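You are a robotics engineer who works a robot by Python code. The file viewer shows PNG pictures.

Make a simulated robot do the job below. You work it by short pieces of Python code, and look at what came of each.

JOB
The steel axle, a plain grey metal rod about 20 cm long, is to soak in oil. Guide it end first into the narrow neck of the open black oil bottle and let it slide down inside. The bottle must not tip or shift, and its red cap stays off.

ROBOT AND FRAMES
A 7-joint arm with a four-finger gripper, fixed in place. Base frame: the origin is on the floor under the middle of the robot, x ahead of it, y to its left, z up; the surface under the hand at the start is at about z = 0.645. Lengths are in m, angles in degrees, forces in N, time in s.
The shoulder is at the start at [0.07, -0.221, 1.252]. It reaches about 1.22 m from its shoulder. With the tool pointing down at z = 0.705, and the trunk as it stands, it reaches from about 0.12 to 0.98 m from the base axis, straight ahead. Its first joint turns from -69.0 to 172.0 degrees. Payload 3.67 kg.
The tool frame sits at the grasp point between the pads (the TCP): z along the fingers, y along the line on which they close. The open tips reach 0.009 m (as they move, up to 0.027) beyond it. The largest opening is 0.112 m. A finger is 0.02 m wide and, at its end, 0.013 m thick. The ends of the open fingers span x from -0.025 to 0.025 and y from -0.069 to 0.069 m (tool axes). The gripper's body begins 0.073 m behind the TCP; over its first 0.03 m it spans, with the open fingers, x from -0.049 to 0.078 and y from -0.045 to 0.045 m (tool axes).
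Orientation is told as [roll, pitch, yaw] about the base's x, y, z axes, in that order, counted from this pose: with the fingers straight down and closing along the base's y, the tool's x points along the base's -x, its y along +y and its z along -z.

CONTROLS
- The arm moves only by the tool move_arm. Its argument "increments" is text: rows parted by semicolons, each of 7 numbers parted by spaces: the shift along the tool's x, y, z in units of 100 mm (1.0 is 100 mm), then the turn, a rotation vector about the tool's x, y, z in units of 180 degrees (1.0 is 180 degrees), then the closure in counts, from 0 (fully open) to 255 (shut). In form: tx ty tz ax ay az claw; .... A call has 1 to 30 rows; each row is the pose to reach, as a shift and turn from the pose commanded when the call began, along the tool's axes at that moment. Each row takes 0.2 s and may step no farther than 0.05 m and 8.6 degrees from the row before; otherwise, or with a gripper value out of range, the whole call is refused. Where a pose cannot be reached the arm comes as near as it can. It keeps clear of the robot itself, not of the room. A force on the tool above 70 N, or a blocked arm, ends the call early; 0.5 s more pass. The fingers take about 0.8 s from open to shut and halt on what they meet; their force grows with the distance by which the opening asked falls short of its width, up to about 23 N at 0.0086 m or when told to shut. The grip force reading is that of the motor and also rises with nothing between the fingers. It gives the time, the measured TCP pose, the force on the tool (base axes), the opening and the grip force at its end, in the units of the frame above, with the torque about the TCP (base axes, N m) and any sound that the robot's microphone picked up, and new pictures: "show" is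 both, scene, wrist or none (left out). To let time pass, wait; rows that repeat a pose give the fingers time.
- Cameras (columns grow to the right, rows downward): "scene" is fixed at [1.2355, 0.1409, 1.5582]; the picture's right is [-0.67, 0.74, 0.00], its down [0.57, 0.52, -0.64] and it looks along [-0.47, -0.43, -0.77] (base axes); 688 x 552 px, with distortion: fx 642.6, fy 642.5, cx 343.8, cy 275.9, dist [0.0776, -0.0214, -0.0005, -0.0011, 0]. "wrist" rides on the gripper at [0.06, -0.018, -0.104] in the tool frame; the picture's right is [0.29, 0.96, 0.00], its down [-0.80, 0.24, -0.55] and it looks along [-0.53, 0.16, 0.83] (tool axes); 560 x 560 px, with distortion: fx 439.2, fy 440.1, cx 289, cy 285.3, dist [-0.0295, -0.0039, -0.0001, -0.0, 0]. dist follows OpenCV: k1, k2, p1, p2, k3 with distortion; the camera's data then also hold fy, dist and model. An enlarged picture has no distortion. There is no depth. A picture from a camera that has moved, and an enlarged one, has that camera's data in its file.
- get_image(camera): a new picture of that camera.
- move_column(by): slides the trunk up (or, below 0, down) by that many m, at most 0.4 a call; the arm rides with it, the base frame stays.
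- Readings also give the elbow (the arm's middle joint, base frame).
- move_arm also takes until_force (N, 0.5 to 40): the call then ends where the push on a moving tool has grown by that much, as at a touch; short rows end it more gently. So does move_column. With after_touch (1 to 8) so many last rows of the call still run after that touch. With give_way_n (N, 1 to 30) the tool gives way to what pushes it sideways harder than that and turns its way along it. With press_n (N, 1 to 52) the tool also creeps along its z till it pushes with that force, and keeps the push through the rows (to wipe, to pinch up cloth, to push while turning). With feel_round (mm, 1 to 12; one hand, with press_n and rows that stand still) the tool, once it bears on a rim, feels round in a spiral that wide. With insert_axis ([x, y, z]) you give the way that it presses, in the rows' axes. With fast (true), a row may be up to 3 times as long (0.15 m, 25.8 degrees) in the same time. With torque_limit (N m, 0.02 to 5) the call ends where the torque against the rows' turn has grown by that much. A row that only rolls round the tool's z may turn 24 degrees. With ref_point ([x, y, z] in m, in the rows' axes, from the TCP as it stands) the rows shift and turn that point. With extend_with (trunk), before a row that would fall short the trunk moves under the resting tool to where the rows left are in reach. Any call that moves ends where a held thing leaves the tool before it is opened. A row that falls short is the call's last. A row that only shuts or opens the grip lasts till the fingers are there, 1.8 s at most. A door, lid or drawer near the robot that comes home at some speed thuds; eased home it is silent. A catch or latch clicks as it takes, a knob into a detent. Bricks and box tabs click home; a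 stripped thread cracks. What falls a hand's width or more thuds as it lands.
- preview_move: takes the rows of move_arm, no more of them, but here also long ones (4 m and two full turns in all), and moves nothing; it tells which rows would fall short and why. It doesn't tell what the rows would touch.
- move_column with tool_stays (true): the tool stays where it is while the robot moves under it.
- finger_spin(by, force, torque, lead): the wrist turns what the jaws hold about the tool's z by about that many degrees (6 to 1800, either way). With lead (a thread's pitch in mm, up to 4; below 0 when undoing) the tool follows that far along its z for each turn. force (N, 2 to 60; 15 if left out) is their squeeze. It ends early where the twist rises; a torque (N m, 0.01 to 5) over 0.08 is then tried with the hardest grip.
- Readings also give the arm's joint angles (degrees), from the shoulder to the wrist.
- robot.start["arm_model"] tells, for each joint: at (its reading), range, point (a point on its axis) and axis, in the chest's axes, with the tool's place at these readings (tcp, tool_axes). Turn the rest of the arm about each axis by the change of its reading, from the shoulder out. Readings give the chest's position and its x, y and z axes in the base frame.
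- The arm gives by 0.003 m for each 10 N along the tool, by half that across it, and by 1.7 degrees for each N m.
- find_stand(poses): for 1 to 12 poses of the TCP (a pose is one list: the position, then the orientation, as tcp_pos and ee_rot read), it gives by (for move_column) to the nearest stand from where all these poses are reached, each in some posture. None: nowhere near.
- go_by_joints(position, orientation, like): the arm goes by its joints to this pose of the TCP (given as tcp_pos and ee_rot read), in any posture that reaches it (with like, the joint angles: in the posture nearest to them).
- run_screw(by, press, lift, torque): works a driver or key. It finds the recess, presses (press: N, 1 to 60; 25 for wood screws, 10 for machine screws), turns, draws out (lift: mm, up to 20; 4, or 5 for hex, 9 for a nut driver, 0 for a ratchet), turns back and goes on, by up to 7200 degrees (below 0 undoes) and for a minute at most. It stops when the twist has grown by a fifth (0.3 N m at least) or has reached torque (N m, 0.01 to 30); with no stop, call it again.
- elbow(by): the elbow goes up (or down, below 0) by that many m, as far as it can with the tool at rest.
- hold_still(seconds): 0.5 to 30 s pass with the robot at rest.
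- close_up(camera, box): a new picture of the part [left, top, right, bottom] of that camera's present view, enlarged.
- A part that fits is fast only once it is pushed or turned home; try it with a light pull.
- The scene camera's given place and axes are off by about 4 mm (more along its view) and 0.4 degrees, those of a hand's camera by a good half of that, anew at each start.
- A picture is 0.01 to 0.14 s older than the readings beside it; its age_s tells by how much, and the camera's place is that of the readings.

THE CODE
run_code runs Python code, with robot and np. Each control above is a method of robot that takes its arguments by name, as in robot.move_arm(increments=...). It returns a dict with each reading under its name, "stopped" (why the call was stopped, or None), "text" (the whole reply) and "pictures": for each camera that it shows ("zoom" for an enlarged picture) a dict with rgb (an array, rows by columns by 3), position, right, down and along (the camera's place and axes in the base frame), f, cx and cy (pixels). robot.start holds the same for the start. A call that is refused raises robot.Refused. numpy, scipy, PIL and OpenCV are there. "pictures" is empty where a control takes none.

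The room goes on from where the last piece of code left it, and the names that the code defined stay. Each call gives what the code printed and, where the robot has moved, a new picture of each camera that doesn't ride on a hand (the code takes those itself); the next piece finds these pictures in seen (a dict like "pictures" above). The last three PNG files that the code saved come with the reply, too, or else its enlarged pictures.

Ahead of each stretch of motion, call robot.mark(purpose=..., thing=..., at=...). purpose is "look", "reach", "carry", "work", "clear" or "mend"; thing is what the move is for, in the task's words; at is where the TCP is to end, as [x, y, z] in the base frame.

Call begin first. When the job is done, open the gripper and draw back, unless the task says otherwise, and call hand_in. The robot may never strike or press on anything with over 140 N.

Request:
begin()

```text
The code runs in /workdir/runs/start0.
time: 0.0
tcp_pos: [0.833, -0.2863, 1.0788]
ee_rot: [0.1, -0.1, 0.0]
wrist_force: [0.4, 0.0, 0.3]
moment: [0.0, -0.02, 0.0]
grip_width: 0.1121
grip_force: 0.1
joint angles: [135.7, 12.8, 7.0, 88.7, -18.7, -48.9, 8.6]
elbow: [0.4509, -0.3326, 1.5899]
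trunk travel left (down, up): [-0.7, 0.14]
chest position: [-0.0001, -0.0015, 1.2525]
chest axes: [[1.0, -0.0002, -0.0002], [0.0002, 1.0, 0.0004], [0.0002, -0.0004, 1.0]]
at 0 s; pictures: scene
```

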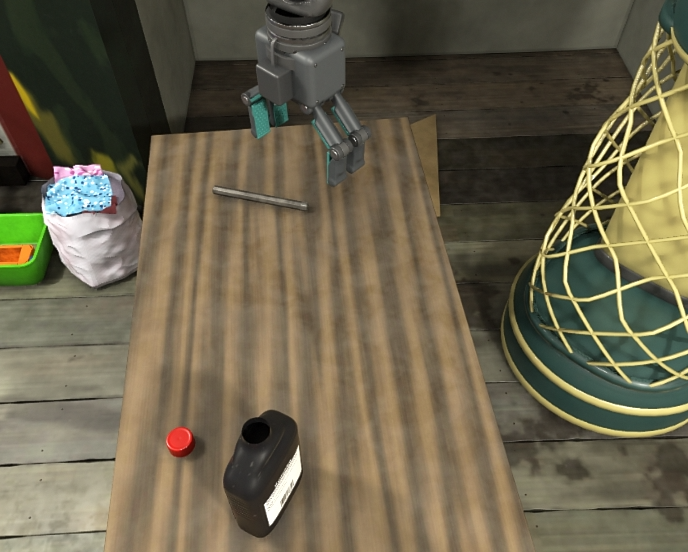

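```python
import numpy as np, cv2, json
from PIL import Image
print(robot.start.keys())
for k,v in robot.start.items():
    if k not in ('pictures',): print(k, v)
def save(p,name):
    Image.fromarray(np.asarray(p['rgb']).astype(np.uint8)).save(name)
for k,p in robot.start['pictures'].items():
    print(k,{a:b for a,b in p.items() if a!='rgb'})
w=robot.get_image(camera='wrist')
print(w['text'])
W0=w['pictures']['wrist']
print({a:b for a,b in W0.items() if a!='rgb'})
save(W0,'w0.png')
z=robot.close_up(camera='scene',box=[200,140,320,260])
Zrod=z['pictures']['zoom']; save(Zrod,'zrod.png')
print({a:b for a,b in Zrod.items() if a!='rgb'})
z=robot.close_up(camera='scene',box=[190,400,330,540])
Zb=z['pictures']['zoom']; save(Zb,'zb.png')
print({a:b for a,b in Zb.items() if a!='rgb'})
```

```text
dict_keys(['stopped', 'text', 'time', 'tcp_pos', 'ee_rot', 'wrist_force', 'moment', 'grip_width', 'grip_force', 'joint angles', 'elbow', 'trunk travel left (down, up)', 'chest position', 'chest axes', 'pictures', 'arm_model'])
stopped None
text time: 0.0
tcp_pos: [0.833, -0.2863, 1.0788]
ee_rot: [0.1, -0.1, 0.0]
wrist_force: [0.4, 0.0, 0.3]
moment: [0.0, -0.02, 0.0]
grip_width: 0.1121
grip_force: 0.1
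joint angles: [135.7, 12.8, 7.0, 88.7, -18.7, -48.9, 8.6]
elbow: [0.4509, -0.3326, 1.5899]
trunk travel left (down, up): [-0.7, 0.14]
chest position: [-0.0001, -0.0015, 1.2525]
chest axes: [[1.0, -0.0002, -0.0002], [0.0002, 1.0, 0.0004], [0.0002, -0.0004, 1.0]]
time 0.0
tcp_pos [0.833, -0.2863, 1.0788]
ee_rot [0.1, -0.1, 0.0]
wrist_force [0.4, 0.0, 0.3]
moment [0.0, -0.02, 0.0]
grip_width 0.1121
grip_force 0.1
joint angles [135.7, 12.8, 7.0, 88.7, -18.7, -48.9, 8.6]
elbow [0.4509, -0.3326, 1.5899]
trunk travel left (down, up) [-0.7, 0.14]
chest position [-0.0001, -0.0015, 1.2525]
chest axes [[1.0, -0.0002, -0.0002], [0.0002, 1.0, 0.0004], [0.0002, -0.0004, 1.0]]
arm_model {'at': [135.74, 12.76, 6.98, 88.67, -18.71, -48.91, 8.65], 'range': [[-66.0, 170.0], [-23.0, 147.0], [-147.0, 147.0], [2.0, 144.0], [-164.0, 164.0], [-115.0, 115.0], [-172.0, 172.0]], 'point': [[0.0697, -0.1357, 0.0001], [0.0697, -0.221, 0.0002], [0.1759, -0.2555, 0.1092], [0.4503, -0.3314, 0.3389], [0.589, -0.3222, 0.264], [0.8323, -0.2853, 0.0496], [0.8323, -0.2853, -0.0054]], 'axis': [[0.0, -1.0, 0.0004], [0.7163, -0.0003, -0.6978], [0.6806, -0.2207, 0.6987], [0.066, 0.9682, 0.2415], [0.7453, 0.1131, -0.6571], [0.1503, -0.9886, 0.0002], [0.0002, -0.0002, -1.0]], 'slides': [False, False, False, False, False, False, False], 'tcp': [0.8324, -0.2853, -0.1719], 'tool_axes': [[-1.0, 0.0001, -0.0002], [0.0001, 1.0, -0.0002], [0.0002, -0.0002, -1.0]]}
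scene {'position': array([1.2355, 0.1409, 1.5582]), 'right': array([-0.6748,  0.738 ,  0.    ]), 'down': array([ 0.568 ,  0.5194, -0.6384]), 'along': array([-0.4711, -0.4308, -0.7697]), 'f': 642.6, 'cx': 343.8, 'cy': 275.9, 'fy': 642.5, 'dist': array([ 0.0776, -0.0214, -0.0005, -0.0011,  0.    ]), 'model': 'radial', 'age_s': 0.048}
wrist {'position': array([ 0.7727, -0.3034,  1.183 ]), 'right': array([-0.2867,  0.958 ,  0.0013]), 'down': array([0.798 , 0.238 , 0.5537]), 'along': array([ 0.5301,  0.1599, -0.8327]), 'f': 439.2, 'cx': 289.0, 'cy': 285.3, 'fy': 440.1, 'dist': array([-0.0295, -0.0039, -0.0001, -0.    ,  0.    ]), 'model': 'radial', 'age_s': 0.038}
taken
{'position': array([ 0.7727, -0.3034,  1.183 ]), 'right': array([-0.2867,  0.958 ,  0.0013]), 'down': array([0.798 , 0.238 , 0.5537]), 'along': array([ 0.5301,  0.1599, -0.8327]), 'f': 439.2, 'cx': 289.0, 'cy': 285.3, 'fy': 440.1, 'dist': array([-0.0295, -0.0039, -0.0001, -0.    ,  0.    ]), 'model': 'radial', 'age_s': 0.038}
{'position': array([1.2355, 0.1409, 1.5582]), 'right': array([-0.6748,  0.738 ,  0.    ]), 'down': array([ 0.568 ,  0.5194, -0.6384]), 'along': array([-0.4711, -0.4308, -0.7697]), 'f': 2943.2, 'cx': 726.0, 'cy': 620.1, 'age_s': 0.048}
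{'position': array([1.2355, 0.1409, 1.5582]), 'right': array([-0.6748,  0.738 ,  0.    ]), 'down': array([ 0.568 ,  0.5194, -0.6384]), 'along': array([-0.4711, -0.4308, -0.7697]), 'f': 2553.4, 'cx': 674.0, 'cy': -489.7, 'age_s': 0.048}
at 0 s; pictures: w0.png, zrod.png, zb.png
```

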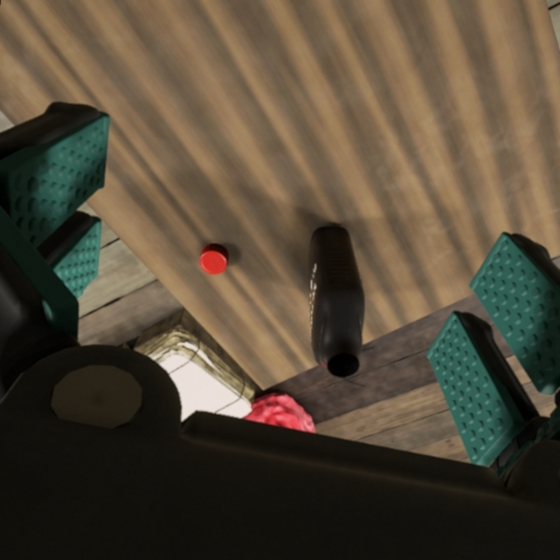

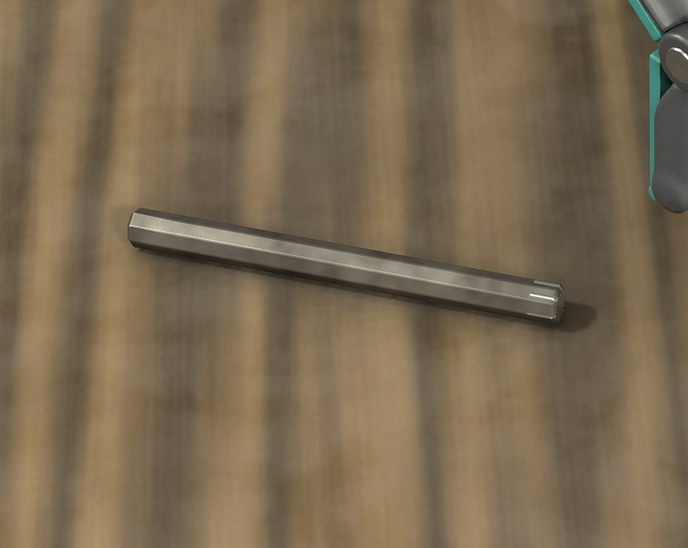

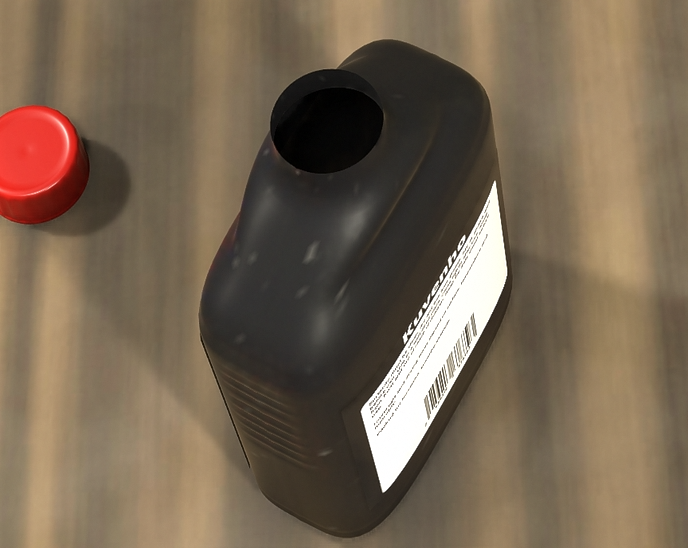

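```python
z=robot.close_up(camera='wrist',box=[295,310,390,405])
Zwn=z['pictures']['zoom']; 
print({a:b for a,b in Zwn.items() if a!='rgb'}, Zwn['rgb'].shape)
def gam(p,name,g=0.5):
    a=np.asarray(p['rgb']).astype(float)/255
    Image.fromarray((a**g*255).astype(np.uint8)).save(name)
gam(Zwn,'zwn.png')
z=robot.close_up(camera='scene',box=[205,390,315,478])
Zsn=z['pictures']['zoom']; gam(Zsn,'zsn.png')
print({a:b for a,b in Zsn.items() if a!='rgb'}, Zsn['rgb'].shape)
z=robot.close_up(camera='wrist',box=[180,200,390,410])
Zwb=z['pictures']['zoom']; gam(Zwb,'zwb.png',0.6)
print({a:b for a,b in Zwb.items() if a!='rgb'}, Zwb['rgb'].shape)
```

```text
{'position': array([ 0.7727, -0.3034,  1.183 ]), 'right': array([-0.2867,  0.958 ,  0.0013]), 'down': array([0.798 , 0.238 , 0.5537]), 'along': array([ 0.5301,  0.1599, -0.8327]), 'f': 2577.8, 'cx': -35.3, 'cy': -144.3, 'age_s': 0.038} (560, 560, 3)
{'position': array([1.2355, 0.1409, 1.5582]), 'right': array([-0.6748,  0.738 ,  0.    ]), 'down': array([ 0.568 ,  0.5194, -0.6384]), 'along': array([-0.4711, -0.4308, -0.7697]), 'f': 4035.5, 'cx': 866.4, 'cy': -712.7, 'age_s': 0.048} (548, 688, 3)
{'position': array([ 0.7727, -0.3034,  1.183 ]), 'right': array([-0.2867,  0.958 ,  0.0013]), 'down': array([0.798 , 0.238 , 0.5537]), 'along': array([ 0.5301,  0.1599, -0.8327]), 'f': 1166.4, 'cx': 290.6, 'cy': 227.2, 'age_s': 0.038} (560, 560, 3)
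at 0 s; pictures: zwn.png, zsn.png, zwb.png
```

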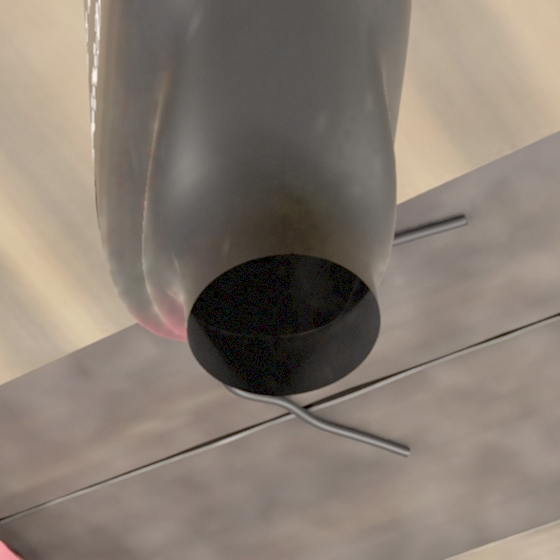

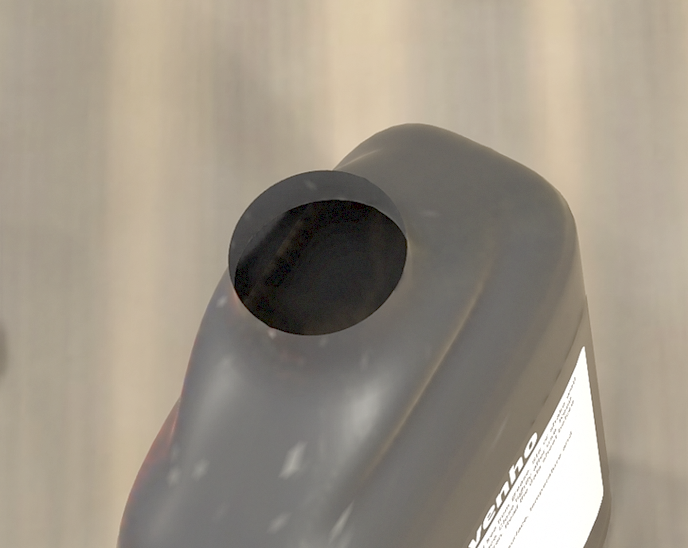

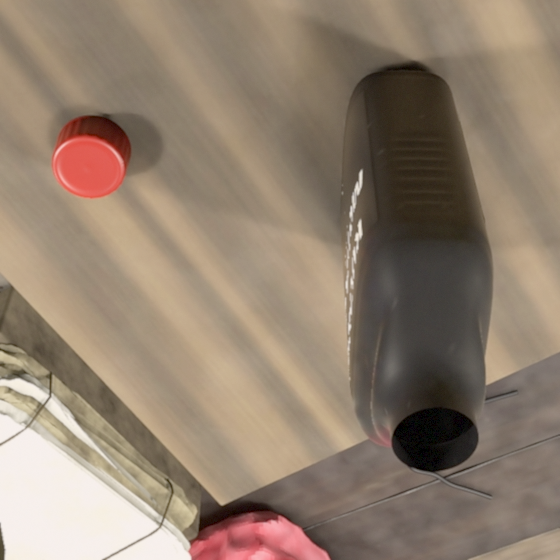

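```python
def ray(p,u,v):
    if 'dist' in p:
        K=np.array([[p['f'],0,p['cx']],[0,p.get('fy',p['f']),p['cy']],[0,0,1]])
        x,y=cv2.undistortPoints(np.array([[[u,v]]],float),K,np.array(p['dist']))[0,0]
    else:
        x,y=(u-p['cx'])/p['f'],(v-p['cy'])/p['f']
    d=np.array(p['along'])+x*np.array(p['right'])+y*np.array(p['down'])
    return np.array(p['position']),d/np.linalg.norm(d)
def onz(p,u,v,z):
    o,d=ray(p,u,v); return o+d*(z-o[2])/d[2]
def tri(*rs):
    A=np.zeros((3,3));b=np.zeros(3)
    for o,d in rs:
        M=np.eye(3)-np.outer(d,d);A+=M;b+=M@o
    X=np.linalg.solve(A,b)
    return X,[np.linalg.norm(np.cross(X-o,d)) for o,d in rs]
def proj(p,X):
    X=np.atleast_2d(X)-np.array(p['position'])
    c=np.stack([X@np.array(p['right']),X@np.array(p['down']),X@np.array(p['along'])],1)
    x=c[:,0]/c[:,2];y=c[:,1]/c[:,2]
    if 'dist' in p:
        k1,k2,p1,p2,k3=p['dist'];r2=x*x+y*y;s=1+k1*r2+k2*r2*r2
        x,y=x*s+2*p1*x*y+p2*(r2+2*x*x),y*s+p1*(r2+2*y*y)+2*p2*x*y
    return np.stack([p['f']*x+p['cx'],p.get('fy',p['f'])*y+p['cy']],1)
N,e=tri(ray(Zwn,284,324.5),ray(Zsn,318,252.5)); print('neck',N,e)
for p,pts in ((Zwn,[(188,326),(380,322),(286,254),(282,395)]),(Zsn,[(229,258),(407,246),(328,170),(308,335)])):
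    P=[onz(p,u,v,N[2]) for u,v in pts]; print(np.round(P,4), np.linalg.norm(P[0]-P[1]),np.linalg.norm(P[2]-P[3]))
C,e=tri(ray(Zwb,89,166),ray(Zb,28,150)); print('cap top',C,e)
for z in (0.654,):
    a=onz(Zrod,133,228,z);b=onz(Zrod,560,303,z);print(a,b,np.linalg.norm(a-b),np.degrees(np.arctan2(*(b-a)[[1,0]])))
    o=np.array(Zrod['position']);print('diam',40/Zrod['f']*((a+b)/2-o)@np.array(Zrod['along']))
S0=robot.start['pictures']['scene']
for uv in [(151,136),(408,118),(105,551),(531,551)]:
    print(uv,onz(S0,*uv,0.645))
print('far corner',onz(Zwb,220,504,0.645))
```

```text
neck [ 1.05179015 -0.16412395  0.86463407] [np.float64(0.0010527998397989065), np.float64(0.0010527998397985732)]
[[ 1.0559 -0.1788  0.8646]
 [ 1.0458 -0.1481  0.8646]
 [ 1.0359 -0.1687  0.8646]
 [ 1.0667 -0.1579  0.8646]] 0.03235174024947005 0.03255908211158131
[[ 1.0643 -0.1764  0.8646]
 [ 1.0403 -0.1537  0.8646]
 [ 1.0396 -0.1761  0.8646]
 [ 1.0648 -0.1542  0.8646]] 0.03304764706811706 0.03334640945867322
cap top [ 1.08582174 -0.31562301  0.68352514] [np.float64(0.002109523116923), np.float64(0.002109523116922776)]
[ 0.6929534  -0.71580607  0.654     ] [ 0.59792429 -0.54072664  0.654     ] 0.19920677323284786 118.49209823206657
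diam 0.017739839848176512
(151, 136) [ 0.66752153 -0.95910638  0.645     ]
(408, 118) [ 0.22797957 -0.5798794   0.645     ]
(105, 551) [ 1.24605915 -0.28278077  0.645     ]
(531, 551) [0.86138408 0.14026673 0.645     ]
far corner [ 1.33789114 -0.18190218  0.645     ]
at 0 s; pictures: none, as the robot has not moved
```

```python
from scipy.spatial.transform import Rotation as Rot, Slerp
R0=np.diag([-1.,1,-1])
def Rof(rpy): return Rot.from_euler('xyz',rpy,degrees=True).as_matrix()@R0
def rpyof(R): return Rot.from_matrix(R@R0.T).as_euler('xyz',degrees=True)
cmd={'p':np.array(robot.start['tcp_pos'],float),'R':Rof(robot.start['ee_rot']),'g':0}
def rows_of(poses):
    out=[]
    for p,R,g in poses:
        t=cmd['R'].T@(np.array(p)-cmd['p'])/0.1
        a=Rot.from_matrix(cmd['R'].T@R).as_rotvec()/np.pi
        out.append(' '.join('%.5f'%x for x in list(t)+list(a))+' %d'%round(g))
    return '; '.join(out)
A=onz(Zrod,133,228,0.654);B=onz(Zrod,560,303,0.654);u=(B-A)/np.linalg.norm(B-A)
G=A+0.03*u;G[2]=0.674
yaw=-61.5
for yf in (-40,-20,0):
    Rf=Rof([0,-90,yf])
    zt=Rf[:,2]
    poses=[(G+[0,0,0.15],Rof([0,0,yaw]),0),(G,Rof([0,0,yaw]),0),(G+[0,0,0.1],Rof([0,0,yaw]),0),
       ((G+N)/2*[1,1,0]+[0,0,0.98],Rof([0,-50,(yaw+yf)/2]),0),
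       (N-0.02*zt+[0,0,0.2],Rf,0),(N-0.02*zt+[0,0,0.033],Rf,0),(N-0.1*zt+[0,0,0.08],Rf,0)]
    r=robot.preview_move(increments=rows_of(poses)); print(yf,r['text'])
# bottle outline
for uv in [(262,495),(300,525),(352,538),(385,520),(510,300)]:
    print(uv,onz(Zb,*uv,0.648))
for uv in [(365,78),(400,68),(440,76)]:
    print(uv,onz(Zwb,*uv,0.65))
```

```text
-40 every row is in reach
-20 every row is in reach
0 every row is in reach
(262, 495) [ 1.10722225 -0.17230596  0.648     ]
(300, 525) [ 1.10516605 -0.15481475  0.648     ]
(352, 538) [ 1.09595889 -0.13820939  0.648     ]
(385, 520) [ 1.08401301 -0.13420545  0.648     ]
(510, 300) [ 0.99825059 -0.15796689  0.648     ]
(365, 78) [ 1.0144301  -0.19097438  0.65      ]
(400, 68) [ 1.00411242 -0.17588324  0.65      ]
(440, 76) [ 1.00252663 -0.15501563  0.65      ]
at 0 s; pictures: scene
```

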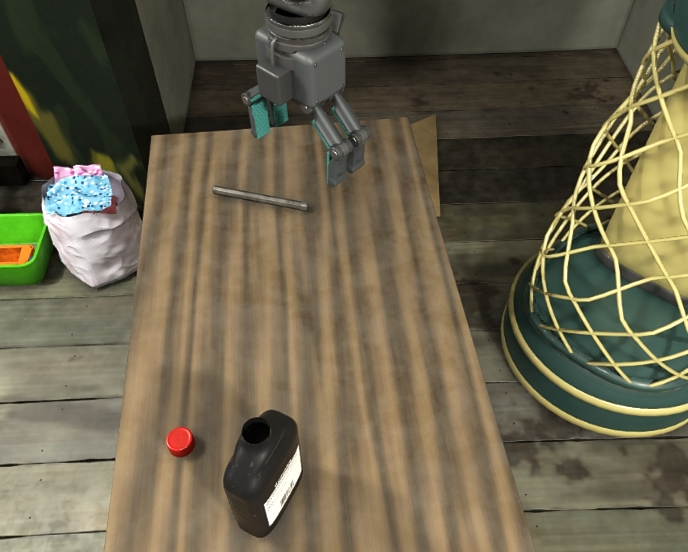

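```python
def bez(P,s):
    P=[np.array(p,float) for p in P]
    while len(P)>1: P=[(1-s)*a+s*b for a,b in zip(P[:-1],P[1:])]
    return P[0]
def ease(t,a=0.25):
    v=1/(1-a)
    if t<a: return v*t*t/(2*a)
    if t>1-a: return 1-v*(1-t)**2/(2*a)
    return v*(t-a/2)
def steps(poses):
    pp=[(cmd['p'],cmd['R'],cmd['g'])]+list(poses)
    d=[np.linalg.norm(np.array(b[0])-a[0]) for a,b in zip(pp[:-1],pp[1:])]
    r=[np.degrees(Rot.from_matrix(a[1].T@b[1]).magnitude()) for a,b in zip(pp[:-1],pp[1:])]
    return max(d),max(r)
def slerp(Ra,Rb,s): return Ra@Rot.from_rotvec(s*Rot.from_matrix(Ra.T@Rb).as_rotvec()).as_matrix()
def go(poses,**kw):
    r=robot.move_arm(increments=rows_of(poses),**kw)
    if r['stopped'] is None:
        cmd['p'],cmd['R'],cmd['g']=np.array(poses[-1][0],float),poses[-1][1],poses[-1][2]
    else:
        cmd['p'],cmd['R'],cmd['g']=np.array(r['tcp_pos'],float),Rof(r['ee_rot']),poses[-1][2]
    print(r['text']); return r
P1=np.array([G[0],G[1],0.775]); R1=Rof([0,0,yaw])
n=17; poses=[]
for i in range(1,n+1):
    s=ease(i/n)
    poses.append((bez([cmd['p'],[0.70,-0.635,0.96],P1],s),slerp(cmd['R'],R1,s),130*s))
print(steps(poses))
robot.mark(purpose='reach',thing='steel axle',at=[round(float(x),3) for x in G])
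r1=go(poses,show='wrist')
W1=r1['pictures']['wrist']; save(W1,'w1.png')
```

```text
(np.float64(0.053056118632783485), np.float64(4.8235477606068935))
Traceback (most recent call last):
  File "code5", line 31, in <module>
    r1=go(poses,show='wrist')
  File "code5", line 18, in go
    r=robot.move_arm(increments=rows_of(poses),**kw)
Refused: row 5 steps farther than a row can; nothing moved
at 0 s; pictures: scene
```

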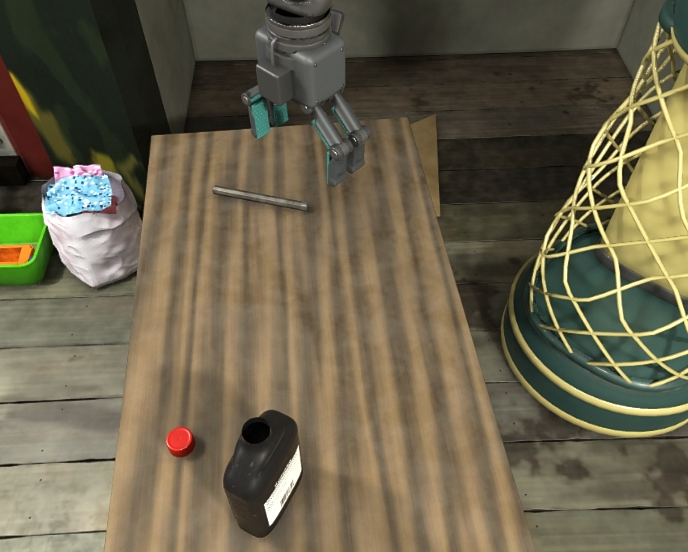

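```python
n=19; poses=[]
for i in range(1,n+1):
    s=ease(i/n)
    poses.append((bez([cmd['p'],[0.70,-0.635,0.96],P1],s),slerp(cmd['R'],R1,s),130*s))
print(steps(poses))
r1=go(poses,show='wrist')
W1=r1['pictures']['wrist']; save(W1,'w1.png')
```

```text
(np.float64(0.04661290230426199), np.float64(4.315805891069328))
time: 5.2
tcp_pos: [0.677, -0.6898, 0.7763]
ee_rot: [-0.2, 0.1, -61.6]
wrist_force: [0.1, 0.5, 0.5]
moment: [0.01, 0.04, 0.01]
grip_width: 0.0552
grip_force: 0.0
joint angles: [115.8, 36.7, -13.1, 81.2, -6.1, -29.5, 28.3]
elbow: [0.4586, -0.5376, 1.3972]
joints allow a turn about the tool's z of: [190.0, -240.0]
trunk travel left (down, up): [-0.7, 0.14]
chest position: [-0.0005, -0.0016, 1.2542]
chest axes: [[1.0, 0.0, -0.0002], [0.0, 1.0, 0.0008], [0.0002, -0.0008, 1.0]]
at 5 s; pictures: scene, w1.png
```

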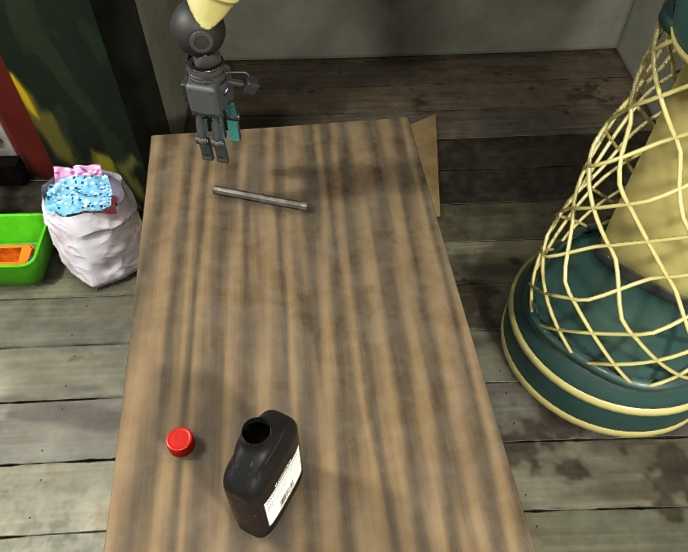

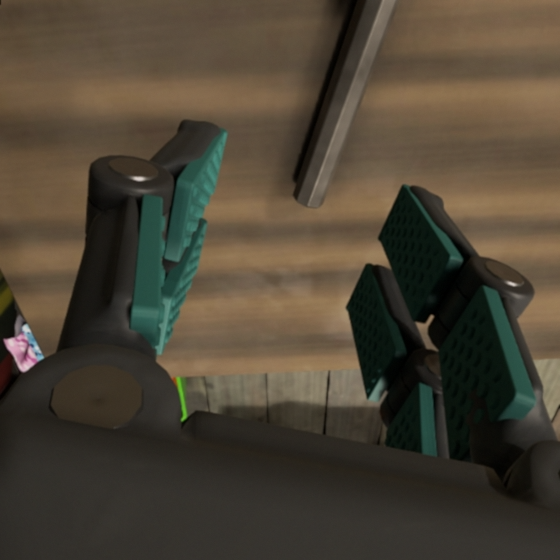

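```python
z=robot.close_up(camera='wrist',box=[230,0,450,220])
Z1=z['pictures']['zoom']; gam(Z1,'z1.png',0.6)
print({a:b for a,b in Z1.items() if a!='rgb'})
z=robot.close_up(camera='scene',box=[170,100,320,220])
Z1s=z['pictures']['zoom']; gam(Z1s,'z1s.png',0.7)
print({a:b for a,b in Z1s.items() if a!='rgb'})
```

```text
{'position': array([ 0.6338, -0.6452,  0.8802]), 'right': array([ 0.7044,  0.7098, -0.0023]), 'down': array([ 0.5922, -0.5859,  0.5533]), 'along': array([ 0.3914, -0.391 , -0.833 ]), 'f': 1094.4, 'cx': 150.1, 'cy': 722.4, 'age_s': 0.041}
{'position': array([1.2355, 0.1409, 1.5582]), 'right': array([-0.6748,  0.738 ,  0.    ]), 'down': array([ 0.568 ,  0.5194, -0.6384]), 'along': array([-0.4711, -0.4308, -0.7697]), 'f': 2951.1, 'cx': 794.4, 'cy': 802.6, 'age_s': 0.051}
at 5 s; pictures: z1.png, z1s.png
```

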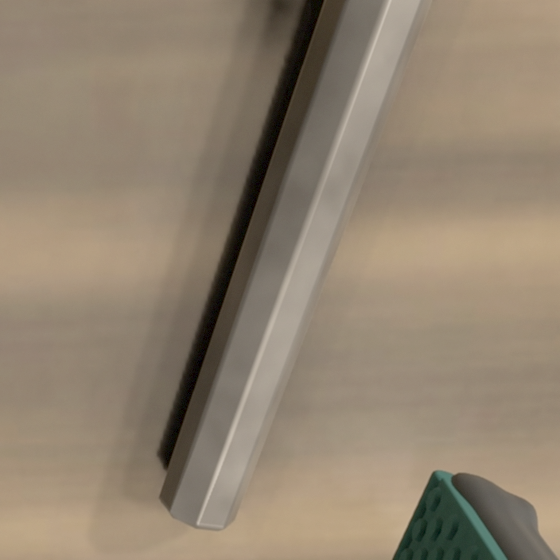

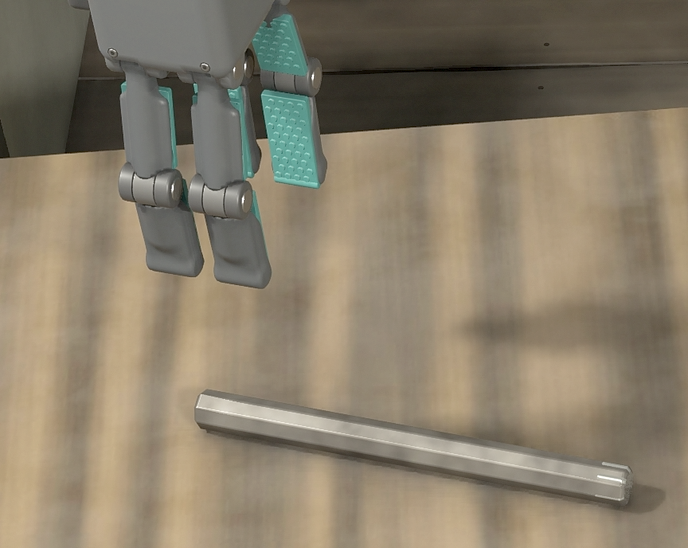

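```python
X,e=tri(ray(Z1,199,506),ray(Z1s,203,410)); print('end A',X,e)
for zz in (0.651,0.654,0.657):
    a=onz(Z1,199,506,zz); b=onz(Z1,378.5,0,zz)
    d=(b-a)/np.linalg.norm(b-a); nn=np.array([-d[1],d[0],0])
    print(zz,a,b,np.degrees(np.arctan2(d[1],d[0])),'w',(onz(Z1,325,0,zz)-onz(Z1,432,0,zz))@nn,(onz(Z1,160,497,zz)-onz(Z1,238,515,zz))@nn)
    a=onz(Z1s,203,410,zz); b=onz(Z1s,626,486,zz);d=(b-a)/np.linalg.norm(b-a)
    print('   scene',a,b,np.degrees(np.arctan2(d[1],d[0])),np.linalg.norm(b-a))
# finger tips in both views
for (w,s) in [((405,185),None),((226,129),None)]:
    o,d=ray(W1,*w)
    Rt=Rof(r1['ee_rot']);pt=np.array(r1['tcp_pos'])
    ot=Rt.T@(o-pt);dt=Rt.T@d
    print('tip corner at x=0.025:',ot+dt*(0.025-ot[0])/dt[0], 'at |y|=.0276', ot+dt*(np.sign(dt[1])*0.0276-ot[1])/dt[1])
```

```text
end A [ 0.70190755 -0.69939088  0.67006043] [np.float64(0.00010014435622975543), np.float64(0.00010014435622950542)]
0.651 [ 0.70815882 -0.70439807  0.651     ] [ 0.66200357 -0.6176893   0.651     ] 118.02646407956806 w 0.017851874561257017 0.017906239452417528
   scene [ 0.69042231 -0.71731223  0.651     ] [ 0.59699018 -0.54302778  0.651     ] 118.19530735298854 0.19774890547723134
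0.654 [ 0.70718554 -0.70362322  0.654     ] [ 0.66163441 -0.61804939  0.654     ] 118.02646407956811 w 0.01761821128165943 0.017671864590474776
   scene [ 0.69222481 -0.71447422  0.654     ] [ 0.59910166 -0.54076611  0.654     ] 118.19530735298851 0.19709497391149972
0.657 [ 0.70621226 -0.70284838  0.657     ] [ 0.66126526 -0.61840948  0.657     ] 118.02646407956821 w 0.01738454800206185 0.01743748972853222
   scene [ 0.69402732 -0.71163622  0.657     ] [ 0.60121313 -0.53850445  0.657     ] 118.19530735298851 0.19644104234576817
tip corner at x=0.025: [0.025      0.02898975 0.01910216] at |y|=.0276 [0.02605302 0.0276     0.01540223]
tip corner at x=0.025: [ 0.025      -0.02469181  0.02071127] at |y|=.0276 [ 0.01151858 -0.0276      0.06870051]
at 5 s; pictures: none, as the robot has not moved
```

```python
S1=seen['scene']
Rt=Rof(r1['ee_rot']);pt=np.array(r1['tcp_pos'])
z=robot.close_up(camera='scene',box=[185,105,265,169]); Z1f=z['pictures']['zoom']
z=robot.close_up(camera='wrist',box=[140,100,480,440]); Z1w=z['pictures']['zoom']
def draw(p,pts,name,g=0.7,sc=1):
    a=((np.asarray(p['rgb']).astype(float)/255)**g*255).astype(np.uint8).copy()
    if sc!=1: a=cv2.resize(a,None,fx=sc,fy=sc,interpolation=cv2.INTER_CUBIC)
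    for q in proj(p,np.array(pts)):
        q=(q+0.5)*sc-0.5
        cv2.circle(a,(int(round(q[0]*8)),int(round(q[1]*8))),16,(255,0,0),-1,cv2.LINE_AA,3)
    Image.fromarray(a).save(name)
tips=[pt+Rt@np.array([x,y,0.020]) for x in(-.025,-.005,.005,.025) for y in (-.0276,.0276)]
draw(Z1f,tips,'f1.png'); draw(Z1w,tips,'f2.png',sc=1.5)
print(np.round(proj(Z1f,np.array(tips)),1)); print(np.round(proj(Z1w,np.array(tips))*1.5,1))
z=robot.close_up(camera='scene',box=[150,415,215,467]); Zcap=z['pictures']['zoom']; save(Zcap,'cap.png')
```

```text
[[244.2 309.6]
 [152.6 464.5]
 [327.  323.1]
 [237.5 478.7]
 [368.5 329.9]
 [280.1 485.9]
 [451.9 343.5]
 [365.6 500.3]]
[[113.3 431.4]
 [493.3 524.7]
 [139.2 303.4]
 [545.4 411.4]
 [153.7 231.6]
 [574.5 348.3]
 [186.6  68.8]
 [639.9 206.4]]
at 5 s; pictures: f1.png, f2.png, cap.png
```

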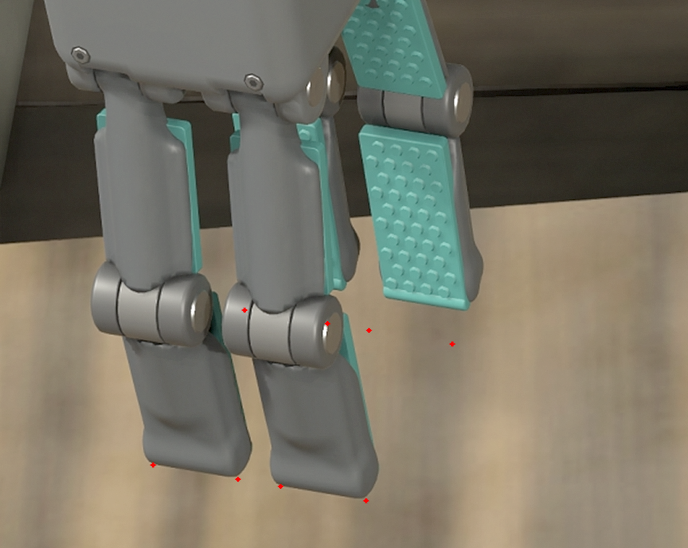

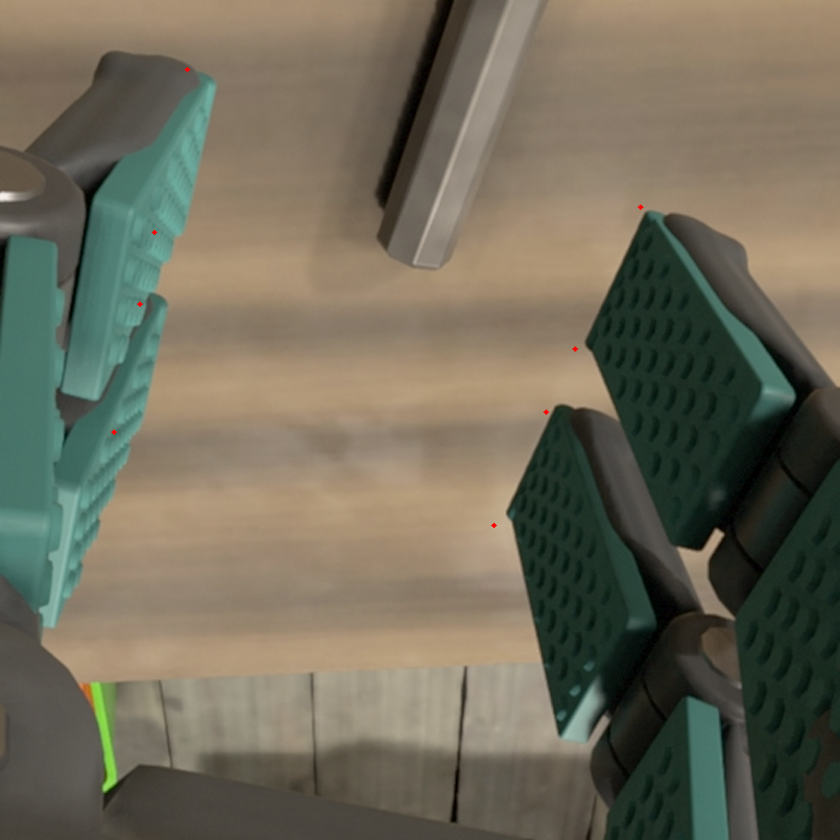

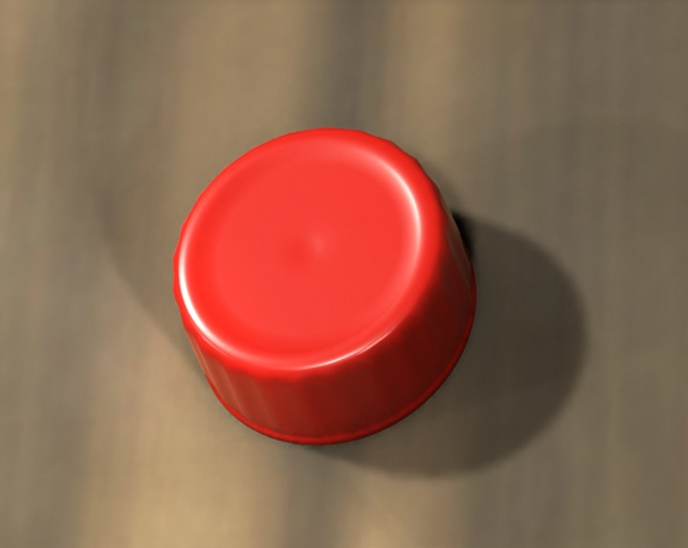

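```python
from scipy.optimize import least_squares
Rt0=Rof(robot.start['ee_rot']);pt0=np.array(robot.start['tcp_pos'])
Rt1,pt1=Rt,pt
def corr(p,dx,Rtool=None):
    q=dict(p); 
    M=np.eye(3) if Rtool is None else Rtool
    dR=Rot.from_rotvec(M@dx[3:]).as_matrix()
    q['position']=np.array(p['position'])+M@dx[:3]
    for k in ('right','down','along'): q[k]=dR@np.array(p[k])
    return q
def res(x):
    ds,dw=x[:6],x[6:12]; zt,yt=x[12],x[13]; Nn=x[14:17];Cc=x[17:20];Aa=x[20:23]
    r=[ds[:3]/0.003,ds[3:]/np.radians(0.3),dw[:3]/0.0017,dw[3:]/np.radians(0.17),[(yt-0.0276)/0.001]]
    def ob(p,X,uv,sig): r.append((proj(p,X)[0]-np.array(uv))/sig)
    s=corr(Z1f,ds);w=corr(Z1w,dw,Rt1)
    T=lambda a,b: pt1+Rt1@np.array([a,b*yt,zt])
    for a,uv in ((.025,(468,309)),(.005,(385,297)),(-.005,(346,289))): ob(s,T(a,-1),uv,4)
    for a,b,uv in ((.025,1,(651,212)),(.005,1,(587,345)),(-.005,1,(556,406)),(-.025,1,(508,515)),(.025,-1,(215,80)),(-.005,-1,(166,300))): ob(w,T(a,b),np.array(uv)/1.5,3)
    ob(corr(Zwn,dw,Rt0),Nn,(284,324.5),3);ob(corr(Zsn,ds),Nn,(318,252.5),2)
    ob(corr(Zwb,dw,Rt0),Cc,(89,166),2);ob(corr(Zcap,ds),Cc,(303,248),4)
    ob(corr(Z1,dw,Rt1),Aa,(199,506),4);ob(corr(Z1s,ds),Aa,(203,410),2)
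    return np.concatenate([np.ravel(a) for a in r])
x0=np.r_[np.zeros(12),0.02,0.0276,N,C,X]
sol=least_squares(res,x0,x_scale=0.001); x=sol.x
sd=np.sqrt(np.diag(np.linalg.inv(sol.jac.T@sol.jac)))
np.set_printoptions(precision=4,suppress=True,linewidth=150)
print('scene',x[:3],np.degrees(x[3:6]));print('wrist',x[6:9],np.degrees(x[9:12]));print('tip',x[12:14],sd[12:14])
print('N',x[14:17],sd[14:17]);print('C',x[17:20],sd[17:20]);print('A',x[20:23],sd[20:23]);print(np.round(sol.fun,1))
ds,dw=x[:6],x[6:12]
c=corr(Zcap,ds)
print('cap side: top edge/bottom edge',onz(c,290,378,x[19]-0.002),[onz(c,318,445,zz) for zz in (0.645,0.65,0.655)])
```

```text
scene [ 0.0016  0.0002 -0.0014] [ 0.3275 -0.2014  0.2253]
wrist [ 0.0015 -0.0028 -0.0004] [ 0.1121 -0.032   0.0143]
tip [0.0247 0.0278] [0.0023 0.0004]
N [ 1.0566 -0.1633  0.8569] [0.0013 0.001  0.0027]
C [ 1.0926 -0.3186  0.6696] [0.0014 0.0015 0.0039]
A [ 0.7043 -0.7045  0.6528] [0.0008 0.001  0.0028]
[ 0.5  0.1 -0.5  1.1 -0.7  0.8  0.9 -1.6 -0.3  0.7 -0.2  0.1  0.2  0.1  0.3  0.1 -0.2 -0.5  0.  -0.2 -0.6 -0.1  0.2  0.4  0.1 -0.3  0.3 -0.1 -0.6
 -0.   0.3  0.2 -0.1 -0.2 -0.  -0.5  0.2  0.3  0.1 -0.   0.2  0.2  0.1]
cap side: top edge/bottom edge [ 1.1056 -0.3058  0.6676] [array([ 1.1058, -0.3063,  0.645 ]), array([ 1.1065, -0.3039,  0.65  ]), array([ 1.1073, -0.3014,  0.655 ])]
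at 5 s; pictures: none, as the robot has not moved
```

```python
Aend=x[20:23].copy(); N=x[14:17].copy()
ang=118.1; u=np.array([np.cos(np.radians(ang)),np.sin(np.radians(ang)),0])
G=Aend+0.031*u; G[2]=0.673
Rg=Rof([0,0,ang-180])
cmd['p'],cmd['R']=pt1.copy(),Rt1.copy()
n=7;poses=[]
for i in range(1,n+1):
    s=ease(i/n,0.4)
    poses.append((bez([cmd['p'],[G[0],G[1],0.74],G],s),slerp(cmd['R'],Rg,s),130+45*s))
print(G,steps(poses))
robot.mark(purpose='reach',thing='steel axle',at=[round(float(a),3) for a in G])
r2=go(poses,show='wrist')
W2=r2['pictures']['wrist']; gam(W2,'w2.png',0.7)
z=robot.close_up(camera='scene',box=[195,140,315,236]); Z2s=z['pictures']['zoom']; gam(Z2s,'z2s.png',0.7)
```

```text
[ 0.6897 -0.6772  0.673 ] (np.float64(0.024962181297306825), np.float64(0.0891203533388064))
time: 6.9
tcp_pos: [0.6896, -0.6782, 0.6729]
ee_rot: [0.2, -0.1, -62.0]
wrist_force: [0.0, 0.6, -0.4]
moment: [0.02, 0.01, 0.0]
grip_width: 0.0352
grip_force: 0.0
joint angles: [102.6, 37.3, -5.0, 72.9, -5.7, -27.2, 29.6]
elbow: [0.4784, -0.5395, 1.3065]
joints allow a turn about the tool's z of: [180.0, -240.0]
trunk travel left (down, up): [-0.7, 0.14]
chest position: [0.0009, -0.0011, 1.251]
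chest axes: [[1.0, 0.0, -0.0004], [0.0, 1.0, 0.0009], [0.0004, -0.0009, 1.0]]
at 7 s; pictures: scene, w2.png, z2s.png
```

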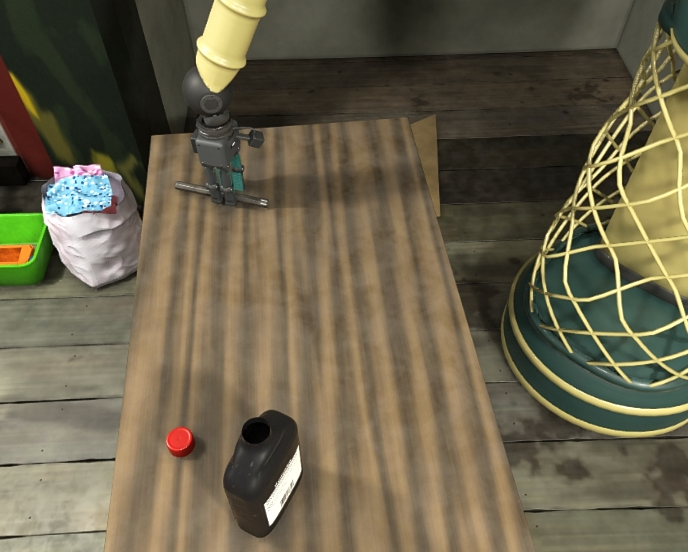

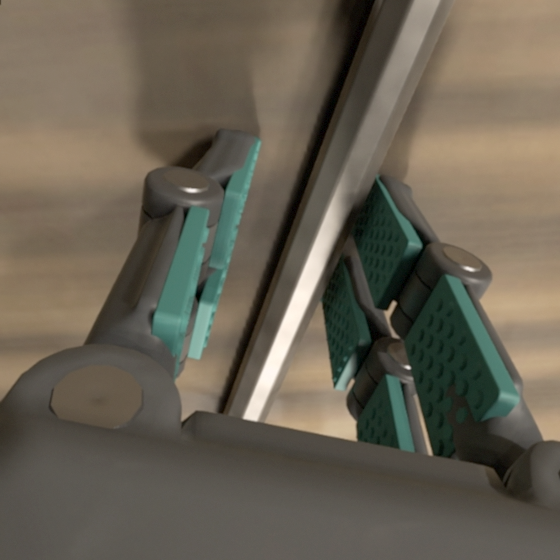

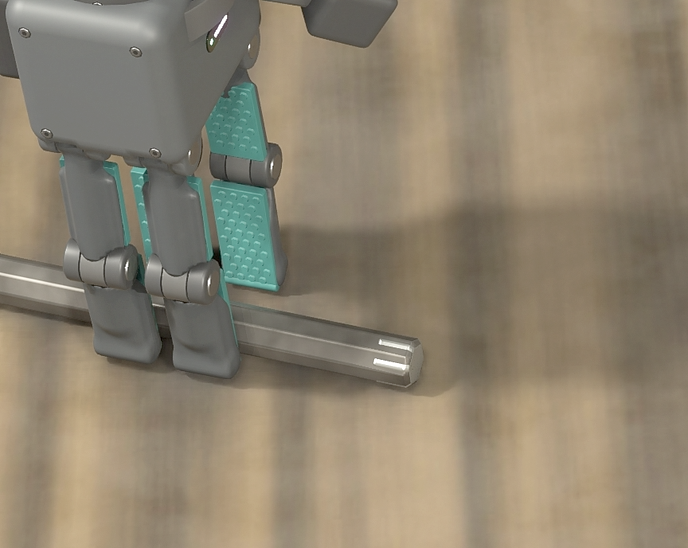

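```python
z=robot.close_up(camera='scene',box=[160,140,280,236]); Z3s=z['pictures']['zoom']; gam(Z3s,'z3s.png',0.7)
z=robot.close_up(camera='wrist',box=[100,0,540,440]); Z3w=z['pictures']['zoom']; gam(Z3w,'z3w.png',0.6)
s=robot.get_image(camera='scene'); S3=s['pictures']['scene']
d=np.abs(np.asarray(S3['rgb']).astype(int)-np.asarray(S0['rgb']).astype(int)).max(2)
Image.fromarray(np.clip(d*3,0,255).astype(np.uint8)).save('diff.png')
```

```text
at 7 s; pictures: z3s.png, z3w.png, diff.png
```

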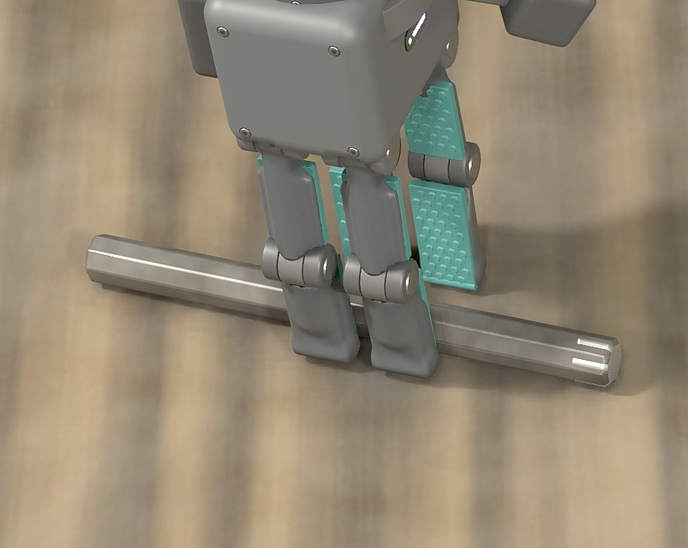

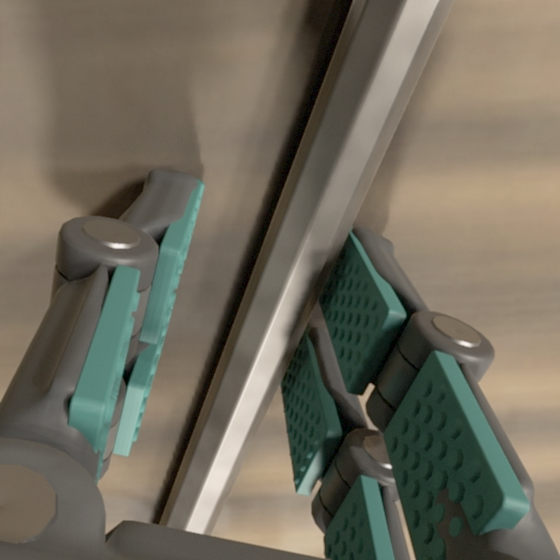

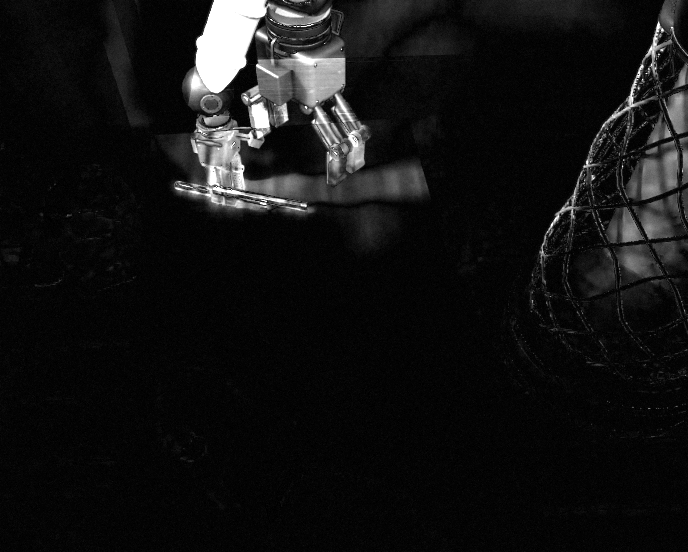

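```python
Rt2=Rof(r2['ee_rot']);pt2=np.array(r2['tcp_pos'])
s=corr(Z3s,ds); w=corr(Z3w,dw,Rt2)
A2=onz(s,94,259,0.6535);B2=onz(s,614,362,0.6535);d=B2-A2
print(A2,B2,np.linalg.norm(d),np.degrees(np.arctan2(d[1],d[0])))
print('tool',Rt2.T@(A2-pt2),Rt2.T@(B2-pt2))
a=onz(w,187,527,0.6535);b=onz(w,402,0,0.6535);d=b-a
print(a,b,np.degrees(np.arctan2(d[1],d[0])),'tool',Rt2.T@(a-pt2),Rt2.T@(b-pt2))
print('finger corner pred',proj(s,pt2+Rt2@np.array([.025,-.0178,.0265])),proj(w,pt2+Rt2@np.array([.025,-.0178,.0265])),proj(w,pt2+Rt2@np.array([.025,.0178,.0265])))
```

```text
[ 0.7487 -0.7713  0.6535] [ 0.6583 -0.5963  0.6535] 0.19696362507927984 117.32934836662973
tool [-0.1099  0.0084  0.0196] [0.087  0.0107 0.0193]
[ 0.7367 -0.7522  0.6535] [ 0.6656 -0.6107  0.6535] 116.68680342085717 tool [-0.0874  0.0068  0.0196] [0.0709 0.0104 0.0193]
finger corner pred [[477.1944 291.4246]] [[200.5374 181.4135]] [[339.6374 223.5533]]
at 7 s; pictures: none, as the robot has not moved
```

```python
ang=117.0; u=np.array([np.cos(np.radians(ang)),np.sin(np.radians(ang)),0])
G=pt2+Rt2@np.array([-0.079,0.0078,0]); G[2]=0.673
Rg=Rof([0,0,ang-180])
cmd['p'],cmd['R']=pt2.copy(),Rt2.copy()
n=7;poses=[]
c1=pt2+Rt2@np.array([-0.005,0.010,-0.008]); c2=G+Rt2@np.array([0.01,0,-0.006])
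for i in range(1,n+1):
    s=ease(i/n,0.35)
    poses.append((bez([cmd['p'],c1,c2,G],s),slerp(cmd['R'],Rg,s),160))
print(G,steps(poses))
robot.mark(purpose='mend',thing='steel axle',at=[round(float(a),3) for a in G])
r3=go(poses,show='wrist')
W3=r3['pictures']['wrist']; gam(W3,'w3.png',0.7)
z=robot.close_up(camera='scene',box=[160,140,280,236]); Z4s=z['pictures']['zoom']; gam(Z4s,'z4s.png',0.7)
```

```text
[ 0.7336 -0.7443  0.673 ] (np.float64(0.02329373642183696), np.float64(0.22524500328737482))
time: 8.9
tcp_pos: [0.7344, -0.7426, 0.6733]
ee_rot: [0.0, 0.2, -62.6]
wrist_force: [0.1, 0.6, 0.7]
moment: [0.03, -0.01, 0.0]
grip_width: 0.0421
grip_force: 0.1
joint angles: [95.2, 39.3, -0.7, 56.3, -4.1, -38.0, 26.5]
elbow: [0.4748, -0.5519, 1.2548]
joints allow a turn about the tool's z of: [170.0, -220.0]
trunk travel left (down, up): [-0.7, 0.14]
chest position: [0.001, -0.0012, 1.2511]
chest axes: [[1.0, 0.0, -0.0004], [0.0, 1.0, 0.001], [0.0004, -0.001, 1.0]]
at 9 s; pictures: scene, w3.png, z4s.png
```

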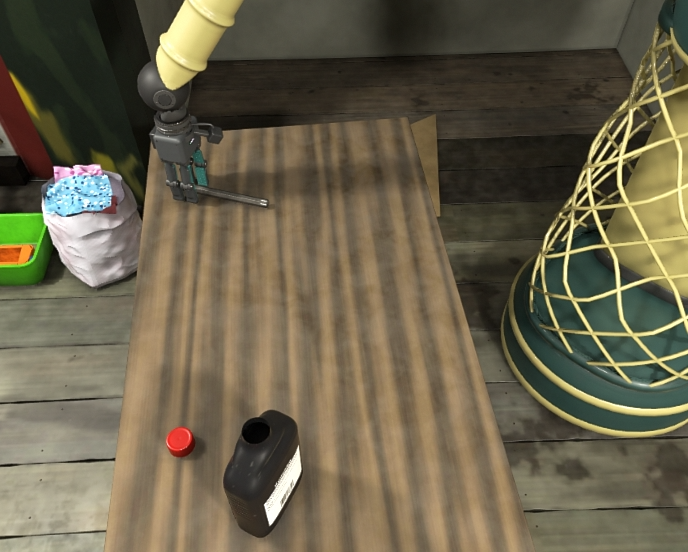

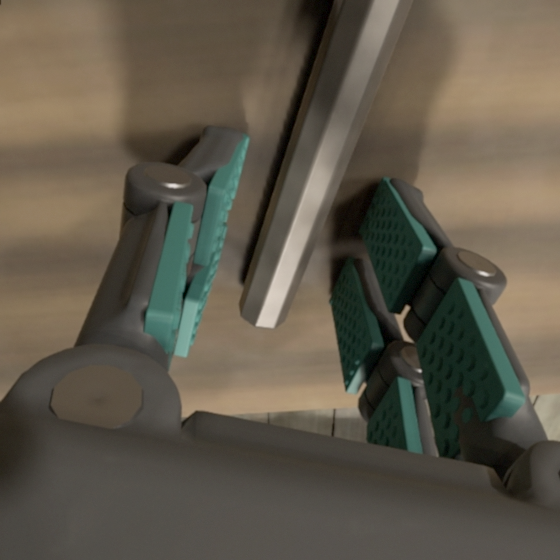

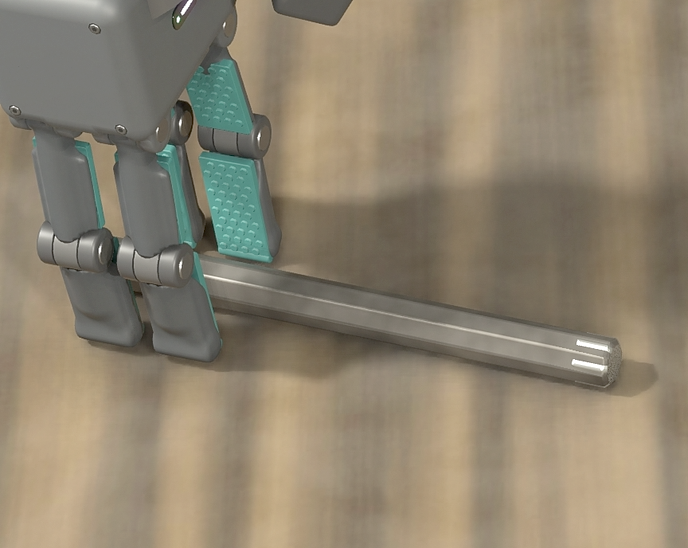

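```python
Rt3=Rof(r3['ee_rot']);pt3=np.array(r3['tcp_pos'])
w=corr(W3,dw,Rt3)
print('end in tool',Rt3.T@(onz(w,262,316,0.6535)-pt3),Rt3.T@(onz(w,377,0,0.6535)-pt3))
robot.mark(purpose='reach',thing='steel axle',at=[round(float(a),3) for a in G])
r4=go([(cmd['p'],cmd['R'],255),(cmd['p'],cmd['R'],255)],show='wrist')
W4=r4['pictures']['wrist']; gam(W4,'w4.png',0.7)
if 0.012<r4['grip_width']<0.02:
    robot.mark(purpose='carry',thing='steel axle',at=[round(float(a),3) for a in G+[0,0,0.035]])
    r5=go([(G+[0,0,h],cmd['R'],255) for h in (0.003,0.010,0.020,0.030,0.035)],show='wrist')
    W5=r5['pictures']['wrist']; gam(W5,'w5.png',0.7)
    z=robot.close_up(camera='scene',box=[150,130,280,234]); Z5s=z['pictures']['zoom']; gam(Z5s,'z5s.png',0.7)
```

```text
end in tool [-0.0337 -0.0022  0.0197] [ 0.0656 -0.0005  0.02  ]
time: 9.6
tcp_pos: [0.7346, -0.7428, 0.6735]
ee_rot: [-0.1, 0.1, -62.9]
wrist_force: [-0.1, -0.8, 1.5]
mean force: [0.44, -0.25, 0.25]
moment: [0.16, 0.1, 0.04]
grip_width: 0.0176
grip_force: 23.4
joint angles: [95.2, 39.1, -1.0, 56.2, -4.0, -38.1, 27.1]
elbow: [0.4759, -0.5513, 1.2494]
joints allow a turn about the tool's z of: [170.0, -220.0]
trunk travel left (down, up): [-0.7, 0.14]
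chest position: [0.0011, -0.001, 1.251]
chest axes: [[1.0, 0.0, -0.0005], [0.0, 1.0, 0.0008], [0.0005, -0.0008, 1.0]]
time: 11.0
tcp_pos: [0.7355, -0.742, 0.7088]
ee_rot: [-0.2, -0.2, -62.9]
wrist_force: [-0.2, 0.6, -4.6]
moment: [-0.26, -0.14, 0.0]
grip_width: 0.0176
grip_force: 23.2
joint angles: [100.2, 38.9, -3.8, 60.1, -4.9, -37.8, 27.8]
elbow: [0.4736, -0.5528, 1.2875]
joints allow a turn about the tool's z of: [170.0, -220.0]
trunk travel left (down, up): [-0.7, 0.14]
chest position: [0.0012, -0.0014, 1.251]
chest axes: [[1.0, 0.0, -0.0006], [0.0, 1.0, 0.0012], [0.0006, -0.0012, 1.0]]
at 11 s; pictures: scene, w4.png, w5.png, z5s.png
```

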